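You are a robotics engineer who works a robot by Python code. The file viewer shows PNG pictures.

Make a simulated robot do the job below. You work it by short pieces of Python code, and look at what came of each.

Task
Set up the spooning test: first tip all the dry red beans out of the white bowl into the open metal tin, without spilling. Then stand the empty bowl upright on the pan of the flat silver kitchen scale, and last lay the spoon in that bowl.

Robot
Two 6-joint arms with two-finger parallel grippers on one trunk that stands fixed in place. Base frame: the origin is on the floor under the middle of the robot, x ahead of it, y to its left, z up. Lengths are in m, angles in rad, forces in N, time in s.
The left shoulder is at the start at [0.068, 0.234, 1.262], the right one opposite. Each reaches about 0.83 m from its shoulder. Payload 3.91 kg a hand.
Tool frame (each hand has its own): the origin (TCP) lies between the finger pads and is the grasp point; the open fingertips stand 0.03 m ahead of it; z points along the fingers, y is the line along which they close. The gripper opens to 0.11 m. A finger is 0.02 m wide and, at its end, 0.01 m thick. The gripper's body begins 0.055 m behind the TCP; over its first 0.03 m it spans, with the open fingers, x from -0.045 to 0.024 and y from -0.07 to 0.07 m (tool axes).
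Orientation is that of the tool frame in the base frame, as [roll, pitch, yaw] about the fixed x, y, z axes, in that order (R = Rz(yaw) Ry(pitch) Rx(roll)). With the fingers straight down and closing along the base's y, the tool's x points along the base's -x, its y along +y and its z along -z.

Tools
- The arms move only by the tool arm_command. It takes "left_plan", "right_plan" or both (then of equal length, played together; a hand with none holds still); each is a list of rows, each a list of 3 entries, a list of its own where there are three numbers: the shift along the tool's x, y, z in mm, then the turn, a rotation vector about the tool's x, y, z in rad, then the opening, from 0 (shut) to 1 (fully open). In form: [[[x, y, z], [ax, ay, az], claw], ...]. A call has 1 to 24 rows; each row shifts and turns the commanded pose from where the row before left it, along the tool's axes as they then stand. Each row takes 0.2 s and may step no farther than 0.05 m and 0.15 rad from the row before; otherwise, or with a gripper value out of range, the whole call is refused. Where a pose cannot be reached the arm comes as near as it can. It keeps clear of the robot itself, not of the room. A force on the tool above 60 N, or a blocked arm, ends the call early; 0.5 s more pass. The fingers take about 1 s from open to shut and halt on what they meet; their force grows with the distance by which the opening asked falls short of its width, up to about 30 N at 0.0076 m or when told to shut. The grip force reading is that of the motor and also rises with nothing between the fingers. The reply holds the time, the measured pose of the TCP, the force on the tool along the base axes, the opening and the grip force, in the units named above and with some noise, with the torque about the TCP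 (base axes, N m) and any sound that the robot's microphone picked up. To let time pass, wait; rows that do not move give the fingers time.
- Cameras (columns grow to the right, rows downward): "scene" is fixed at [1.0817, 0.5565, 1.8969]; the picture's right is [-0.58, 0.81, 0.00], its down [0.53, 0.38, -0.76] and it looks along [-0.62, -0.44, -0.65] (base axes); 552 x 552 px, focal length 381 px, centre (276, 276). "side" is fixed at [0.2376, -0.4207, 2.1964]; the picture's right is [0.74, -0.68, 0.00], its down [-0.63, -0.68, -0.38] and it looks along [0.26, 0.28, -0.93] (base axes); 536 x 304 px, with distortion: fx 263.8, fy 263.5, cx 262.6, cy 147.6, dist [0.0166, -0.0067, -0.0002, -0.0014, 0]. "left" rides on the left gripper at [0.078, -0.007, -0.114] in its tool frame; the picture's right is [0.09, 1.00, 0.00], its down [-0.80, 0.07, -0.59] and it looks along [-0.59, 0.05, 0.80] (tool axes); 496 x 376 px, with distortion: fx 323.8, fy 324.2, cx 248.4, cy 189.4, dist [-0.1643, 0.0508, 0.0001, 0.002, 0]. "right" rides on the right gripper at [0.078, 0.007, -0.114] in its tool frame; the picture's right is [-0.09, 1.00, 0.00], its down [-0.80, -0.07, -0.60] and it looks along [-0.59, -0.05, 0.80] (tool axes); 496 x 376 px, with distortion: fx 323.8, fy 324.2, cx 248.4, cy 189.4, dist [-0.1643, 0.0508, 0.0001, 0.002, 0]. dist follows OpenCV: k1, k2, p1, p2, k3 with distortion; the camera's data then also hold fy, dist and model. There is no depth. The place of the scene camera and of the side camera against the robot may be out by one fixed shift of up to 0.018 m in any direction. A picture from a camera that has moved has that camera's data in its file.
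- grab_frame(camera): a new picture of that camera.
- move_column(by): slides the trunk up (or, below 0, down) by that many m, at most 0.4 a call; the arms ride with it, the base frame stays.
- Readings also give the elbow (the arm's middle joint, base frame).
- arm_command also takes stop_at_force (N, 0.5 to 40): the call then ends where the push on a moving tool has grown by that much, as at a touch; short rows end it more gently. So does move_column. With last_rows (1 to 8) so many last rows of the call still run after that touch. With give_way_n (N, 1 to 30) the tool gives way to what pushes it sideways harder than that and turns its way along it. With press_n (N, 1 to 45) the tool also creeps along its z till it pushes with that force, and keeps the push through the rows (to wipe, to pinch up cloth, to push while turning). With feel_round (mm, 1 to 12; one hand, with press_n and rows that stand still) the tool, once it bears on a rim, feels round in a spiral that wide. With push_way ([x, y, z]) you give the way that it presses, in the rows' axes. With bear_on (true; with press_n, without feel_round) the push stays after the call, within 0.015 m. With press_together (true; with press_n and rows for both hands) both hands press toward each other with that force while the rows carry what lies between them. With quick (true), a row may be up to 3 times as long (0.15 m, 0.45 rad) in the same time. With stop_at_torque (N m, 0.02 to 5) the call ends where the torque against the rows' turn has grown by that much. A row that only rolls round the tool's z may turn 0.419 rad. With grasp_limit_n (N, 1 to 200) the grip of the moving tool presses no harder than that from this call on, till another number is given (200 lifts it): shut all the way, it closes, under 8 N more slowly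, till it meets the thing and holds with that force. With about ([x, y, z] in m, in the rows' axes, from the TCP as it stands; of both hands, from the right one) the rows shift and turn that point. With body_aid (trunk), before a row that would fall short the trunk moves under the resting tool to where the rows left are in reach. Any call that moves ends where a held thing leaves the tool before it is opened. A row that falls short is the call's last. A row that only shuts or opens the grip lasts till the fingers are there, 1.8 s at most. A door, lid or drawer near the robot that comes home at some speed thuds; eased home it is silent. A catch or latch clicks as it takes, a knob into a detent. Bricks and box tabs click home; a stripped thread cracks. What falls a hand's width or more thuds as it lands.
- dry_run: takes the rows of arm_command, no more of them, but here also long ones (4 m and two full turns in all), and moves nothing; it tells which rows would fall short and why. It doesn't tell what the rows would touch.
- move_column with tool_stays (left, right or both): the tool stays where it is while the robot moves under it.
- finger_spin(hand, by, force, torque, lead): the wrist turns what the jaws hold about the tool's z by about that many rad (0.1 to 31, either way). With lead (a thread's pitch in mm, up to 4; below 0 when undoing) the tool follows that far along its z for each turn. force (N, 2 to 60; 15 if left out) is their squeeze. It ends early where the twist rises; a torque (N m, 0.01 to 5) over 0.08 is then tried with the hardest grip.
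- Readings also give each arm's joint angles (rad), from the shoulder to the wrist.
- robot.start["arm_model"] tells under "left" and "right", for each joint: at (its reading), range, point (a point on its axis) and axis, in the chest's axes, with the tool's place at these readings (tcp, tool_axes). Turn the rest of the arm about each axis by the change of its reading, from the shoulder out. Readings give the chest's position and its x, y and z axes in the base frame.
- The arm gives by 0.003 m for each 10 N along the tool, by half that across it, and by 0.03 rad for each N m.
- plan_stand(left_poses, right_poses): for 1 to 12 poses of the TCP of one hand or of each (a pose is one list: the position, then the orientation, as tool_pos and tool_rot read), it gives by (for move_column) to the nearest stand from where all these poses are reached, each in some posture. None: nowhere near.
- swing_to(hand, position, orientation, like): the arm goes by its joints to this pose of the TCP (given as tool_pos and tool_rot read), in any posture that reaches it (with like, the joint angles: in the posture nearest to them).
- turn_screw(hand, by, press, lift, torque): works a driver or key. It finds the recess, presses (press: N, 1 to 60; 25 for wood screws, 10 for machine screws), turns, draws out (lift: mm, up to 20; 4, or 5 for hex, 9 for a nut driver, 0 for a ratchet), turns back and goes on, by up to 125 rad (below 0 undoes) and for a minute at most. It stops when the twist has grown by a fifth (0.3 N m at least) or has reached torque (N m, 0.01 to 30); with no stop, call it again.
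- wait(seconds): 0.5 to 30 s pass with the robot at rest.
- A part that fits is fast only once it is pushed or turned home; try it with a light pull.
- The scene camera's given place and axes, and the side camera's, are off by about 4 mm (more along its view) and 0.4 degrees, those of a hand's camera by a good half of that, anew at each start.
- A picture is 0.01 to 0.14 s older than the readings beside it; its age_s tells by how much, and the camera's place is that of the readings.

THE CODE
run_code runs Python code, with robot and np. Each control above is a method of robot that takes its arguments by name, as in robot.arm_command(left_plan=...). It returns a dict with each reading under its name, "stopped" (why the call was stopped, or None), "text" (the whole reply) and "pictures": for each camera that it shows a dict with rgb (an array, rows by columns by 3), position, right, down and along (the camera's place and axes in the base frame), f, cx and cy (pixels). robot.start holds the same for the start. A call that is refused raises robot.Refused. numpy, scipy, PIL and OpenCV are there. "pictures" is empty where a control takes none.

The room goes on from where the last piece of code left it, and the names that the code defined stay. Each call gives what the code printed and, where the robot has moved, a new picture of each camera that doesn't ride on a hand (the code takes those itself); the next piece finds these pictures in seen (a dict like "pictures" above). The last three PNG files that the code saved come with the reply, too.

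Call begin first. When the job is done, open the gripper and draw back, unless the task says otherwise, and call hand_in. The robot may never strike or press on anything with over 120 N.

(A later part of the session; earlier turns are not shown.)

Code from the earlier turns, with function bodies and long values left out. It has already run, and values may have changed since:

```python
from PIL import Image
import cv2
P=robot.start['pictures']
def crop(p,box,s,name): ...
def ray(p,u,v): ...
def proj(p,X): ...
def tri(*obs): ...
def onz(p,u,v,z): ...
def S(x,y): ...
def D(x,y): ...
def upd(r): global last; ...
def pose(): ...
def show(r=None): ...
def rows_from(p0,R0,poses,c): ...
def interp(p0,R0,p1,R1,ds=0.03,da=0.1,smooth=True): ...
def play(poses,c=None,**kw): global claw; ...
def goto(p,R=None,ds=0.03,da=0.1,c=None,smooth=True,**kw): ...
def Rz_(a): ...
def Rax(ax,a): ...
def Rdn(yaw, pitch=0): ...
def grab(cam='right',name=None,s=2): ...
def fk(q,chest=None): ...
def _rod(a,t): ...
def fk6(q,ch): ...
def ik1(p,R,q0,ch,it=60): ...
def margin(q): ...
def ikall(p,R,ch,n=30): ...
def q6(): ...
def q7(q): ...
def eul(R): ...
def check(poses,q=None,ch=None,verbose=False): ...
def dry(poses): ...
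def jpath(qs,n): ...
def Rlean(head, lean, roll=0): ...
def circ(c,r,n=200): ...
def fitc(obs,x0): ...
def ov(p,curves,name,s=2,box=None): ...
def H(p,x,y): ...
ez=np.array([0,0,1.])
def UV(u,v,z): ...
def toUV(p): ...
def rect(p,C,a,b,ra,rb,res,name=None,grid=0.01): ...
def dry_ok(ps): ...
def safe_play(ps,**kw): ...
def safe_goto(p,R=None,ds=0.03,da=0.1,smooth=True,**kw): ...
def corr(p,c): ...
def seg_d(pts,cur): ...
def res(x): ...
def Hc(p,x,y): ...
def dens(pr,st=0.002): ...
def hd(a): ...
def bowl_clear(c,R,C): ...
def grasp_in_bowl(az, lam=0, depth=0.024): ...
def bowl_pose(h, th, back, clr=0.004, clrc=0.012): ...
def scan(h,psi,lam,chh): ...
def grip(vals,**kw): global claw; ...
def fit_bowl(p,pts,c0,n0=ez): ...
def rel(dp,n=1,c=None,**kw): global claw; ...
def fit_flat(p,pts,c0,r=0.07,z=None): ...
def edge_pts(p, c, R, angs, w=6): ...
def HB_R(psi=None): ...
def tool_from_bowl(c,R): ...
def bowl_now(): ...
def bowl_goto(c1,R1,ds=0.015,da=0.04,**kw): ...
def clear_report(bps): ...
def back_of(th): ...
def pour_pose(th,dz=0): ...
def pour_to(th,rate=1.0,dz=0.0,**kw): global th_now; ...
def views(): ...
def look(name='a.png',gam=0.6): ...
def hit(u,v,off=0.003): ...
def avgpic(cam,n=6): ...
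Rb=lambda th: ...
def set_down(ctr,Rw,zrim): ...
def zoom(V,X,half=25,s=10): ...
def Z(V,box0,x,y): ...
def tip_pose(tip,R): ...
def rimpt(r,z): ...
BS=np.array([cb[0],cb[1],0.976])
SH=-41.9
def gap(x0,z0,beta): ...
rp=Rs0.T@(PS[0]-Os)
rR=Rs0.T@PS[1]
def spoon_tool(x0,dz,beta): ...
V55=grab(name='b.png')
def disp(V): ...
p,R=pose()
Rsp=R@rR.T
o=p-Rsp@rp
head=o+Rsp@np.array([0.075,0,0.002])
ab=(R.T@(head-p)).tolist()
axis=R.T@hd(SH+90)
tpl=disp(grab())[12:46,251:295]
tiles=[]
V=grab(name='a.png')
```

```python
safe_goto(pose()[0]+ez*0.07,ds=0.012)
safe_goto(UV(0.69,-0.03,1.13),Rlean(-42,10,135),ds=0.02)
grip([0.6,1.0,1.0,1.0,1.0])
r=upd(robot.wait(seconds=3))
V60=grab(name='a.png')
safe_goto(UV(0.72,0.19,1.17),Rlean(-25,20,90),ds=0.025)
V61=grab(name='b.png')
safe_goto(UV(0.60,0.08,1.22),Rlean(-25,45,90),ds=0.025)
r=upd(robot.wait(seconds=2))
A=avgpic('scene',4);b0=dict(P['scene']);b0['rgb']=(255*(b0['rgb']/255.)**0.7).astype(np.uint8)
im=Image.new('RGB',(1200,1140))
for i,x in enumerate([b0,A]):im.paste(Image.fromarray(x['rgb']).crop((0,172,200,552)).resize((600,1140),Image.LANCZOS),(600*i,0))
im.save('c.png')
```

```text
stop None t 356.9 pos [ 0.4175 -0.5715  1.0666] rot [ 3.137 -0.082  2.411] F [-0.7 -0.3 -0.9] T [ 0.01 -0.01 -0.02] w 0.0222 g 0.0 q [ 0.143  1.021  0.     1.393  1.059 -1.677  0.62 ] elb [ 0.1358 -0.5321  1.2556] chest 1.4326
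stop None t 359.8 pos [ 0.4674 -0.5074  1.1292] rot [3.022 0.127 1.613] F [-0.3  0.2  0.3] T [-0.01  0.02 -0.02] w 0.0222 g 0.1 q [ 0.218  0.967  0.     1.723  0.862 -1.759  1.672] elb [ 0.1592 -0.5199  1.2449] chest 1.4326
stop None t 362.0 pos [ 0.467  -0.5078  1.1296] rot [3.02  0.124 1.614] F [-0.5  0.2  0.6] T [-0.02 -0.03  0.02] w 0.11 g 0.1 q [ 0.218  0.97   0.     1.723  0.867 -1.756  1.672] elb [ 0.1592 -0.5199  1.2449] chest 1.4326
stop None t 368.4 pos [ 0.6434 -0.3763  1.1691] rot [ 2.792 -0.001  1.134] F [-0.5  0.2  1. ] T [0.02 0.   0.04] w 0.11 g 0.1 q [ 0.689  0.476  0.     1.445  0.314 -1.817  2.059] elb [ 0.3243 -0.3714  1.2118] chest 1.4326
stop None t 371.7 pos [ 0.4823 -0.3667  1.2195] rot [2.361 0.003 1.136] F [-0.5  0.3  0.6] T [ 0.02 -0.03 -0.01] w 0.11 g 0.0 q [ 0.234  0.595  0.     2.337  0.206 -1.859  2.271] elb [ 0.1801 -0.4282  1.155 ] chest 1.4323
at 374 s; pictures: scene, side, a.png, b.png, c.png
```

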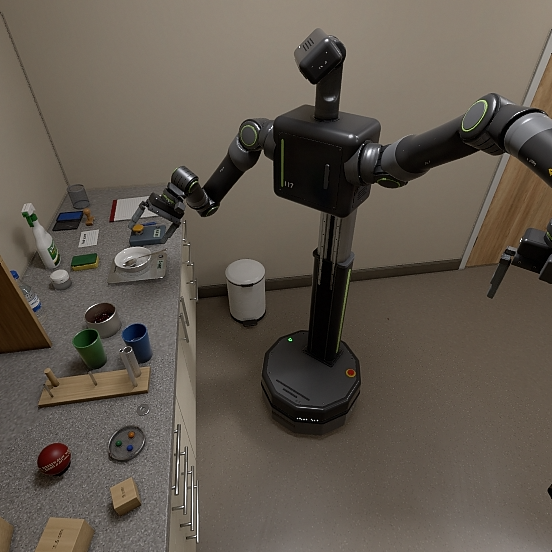

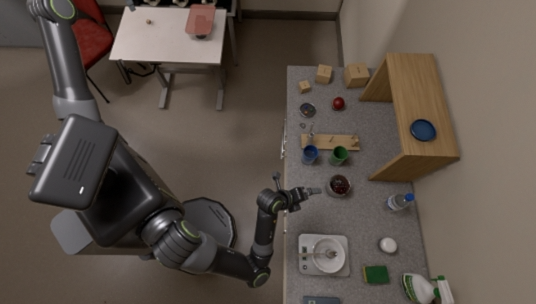

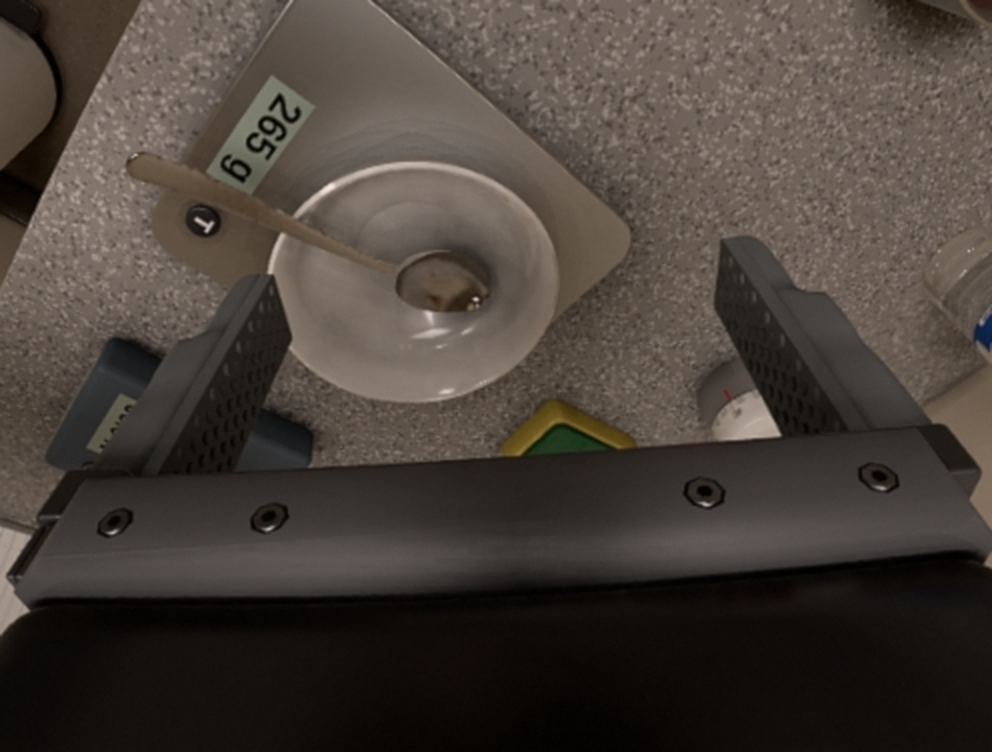

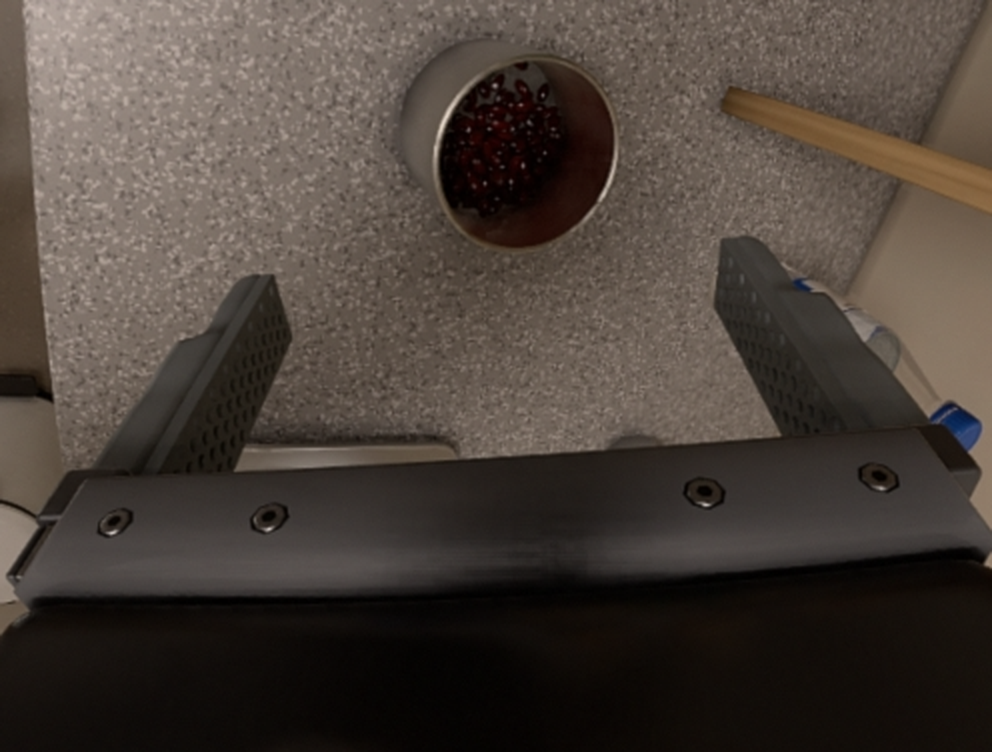

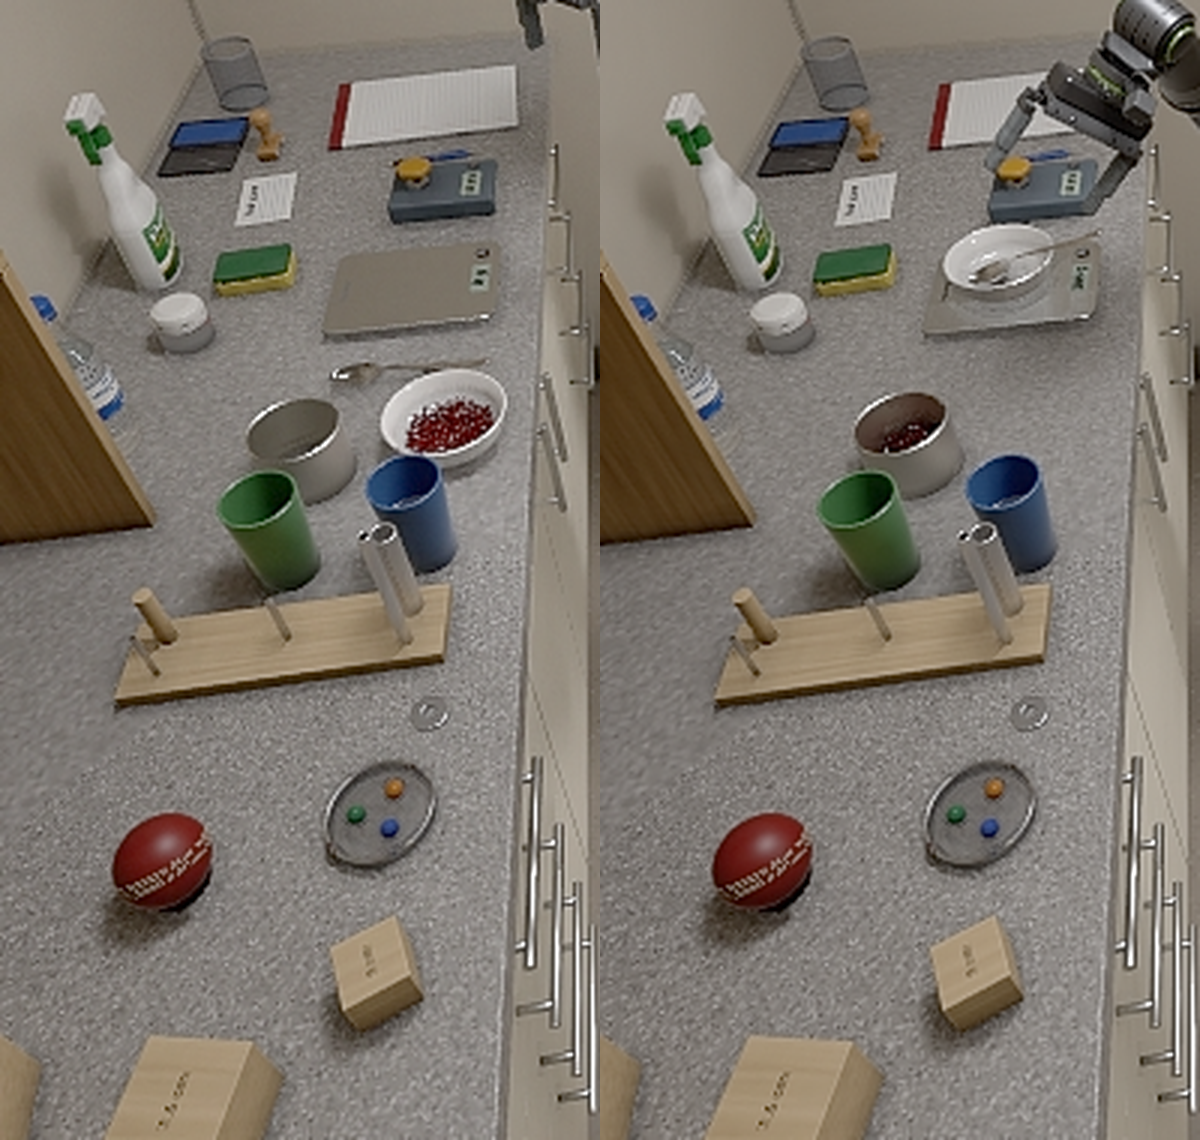

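Request:
hand_in()

```text
Handed in.
```

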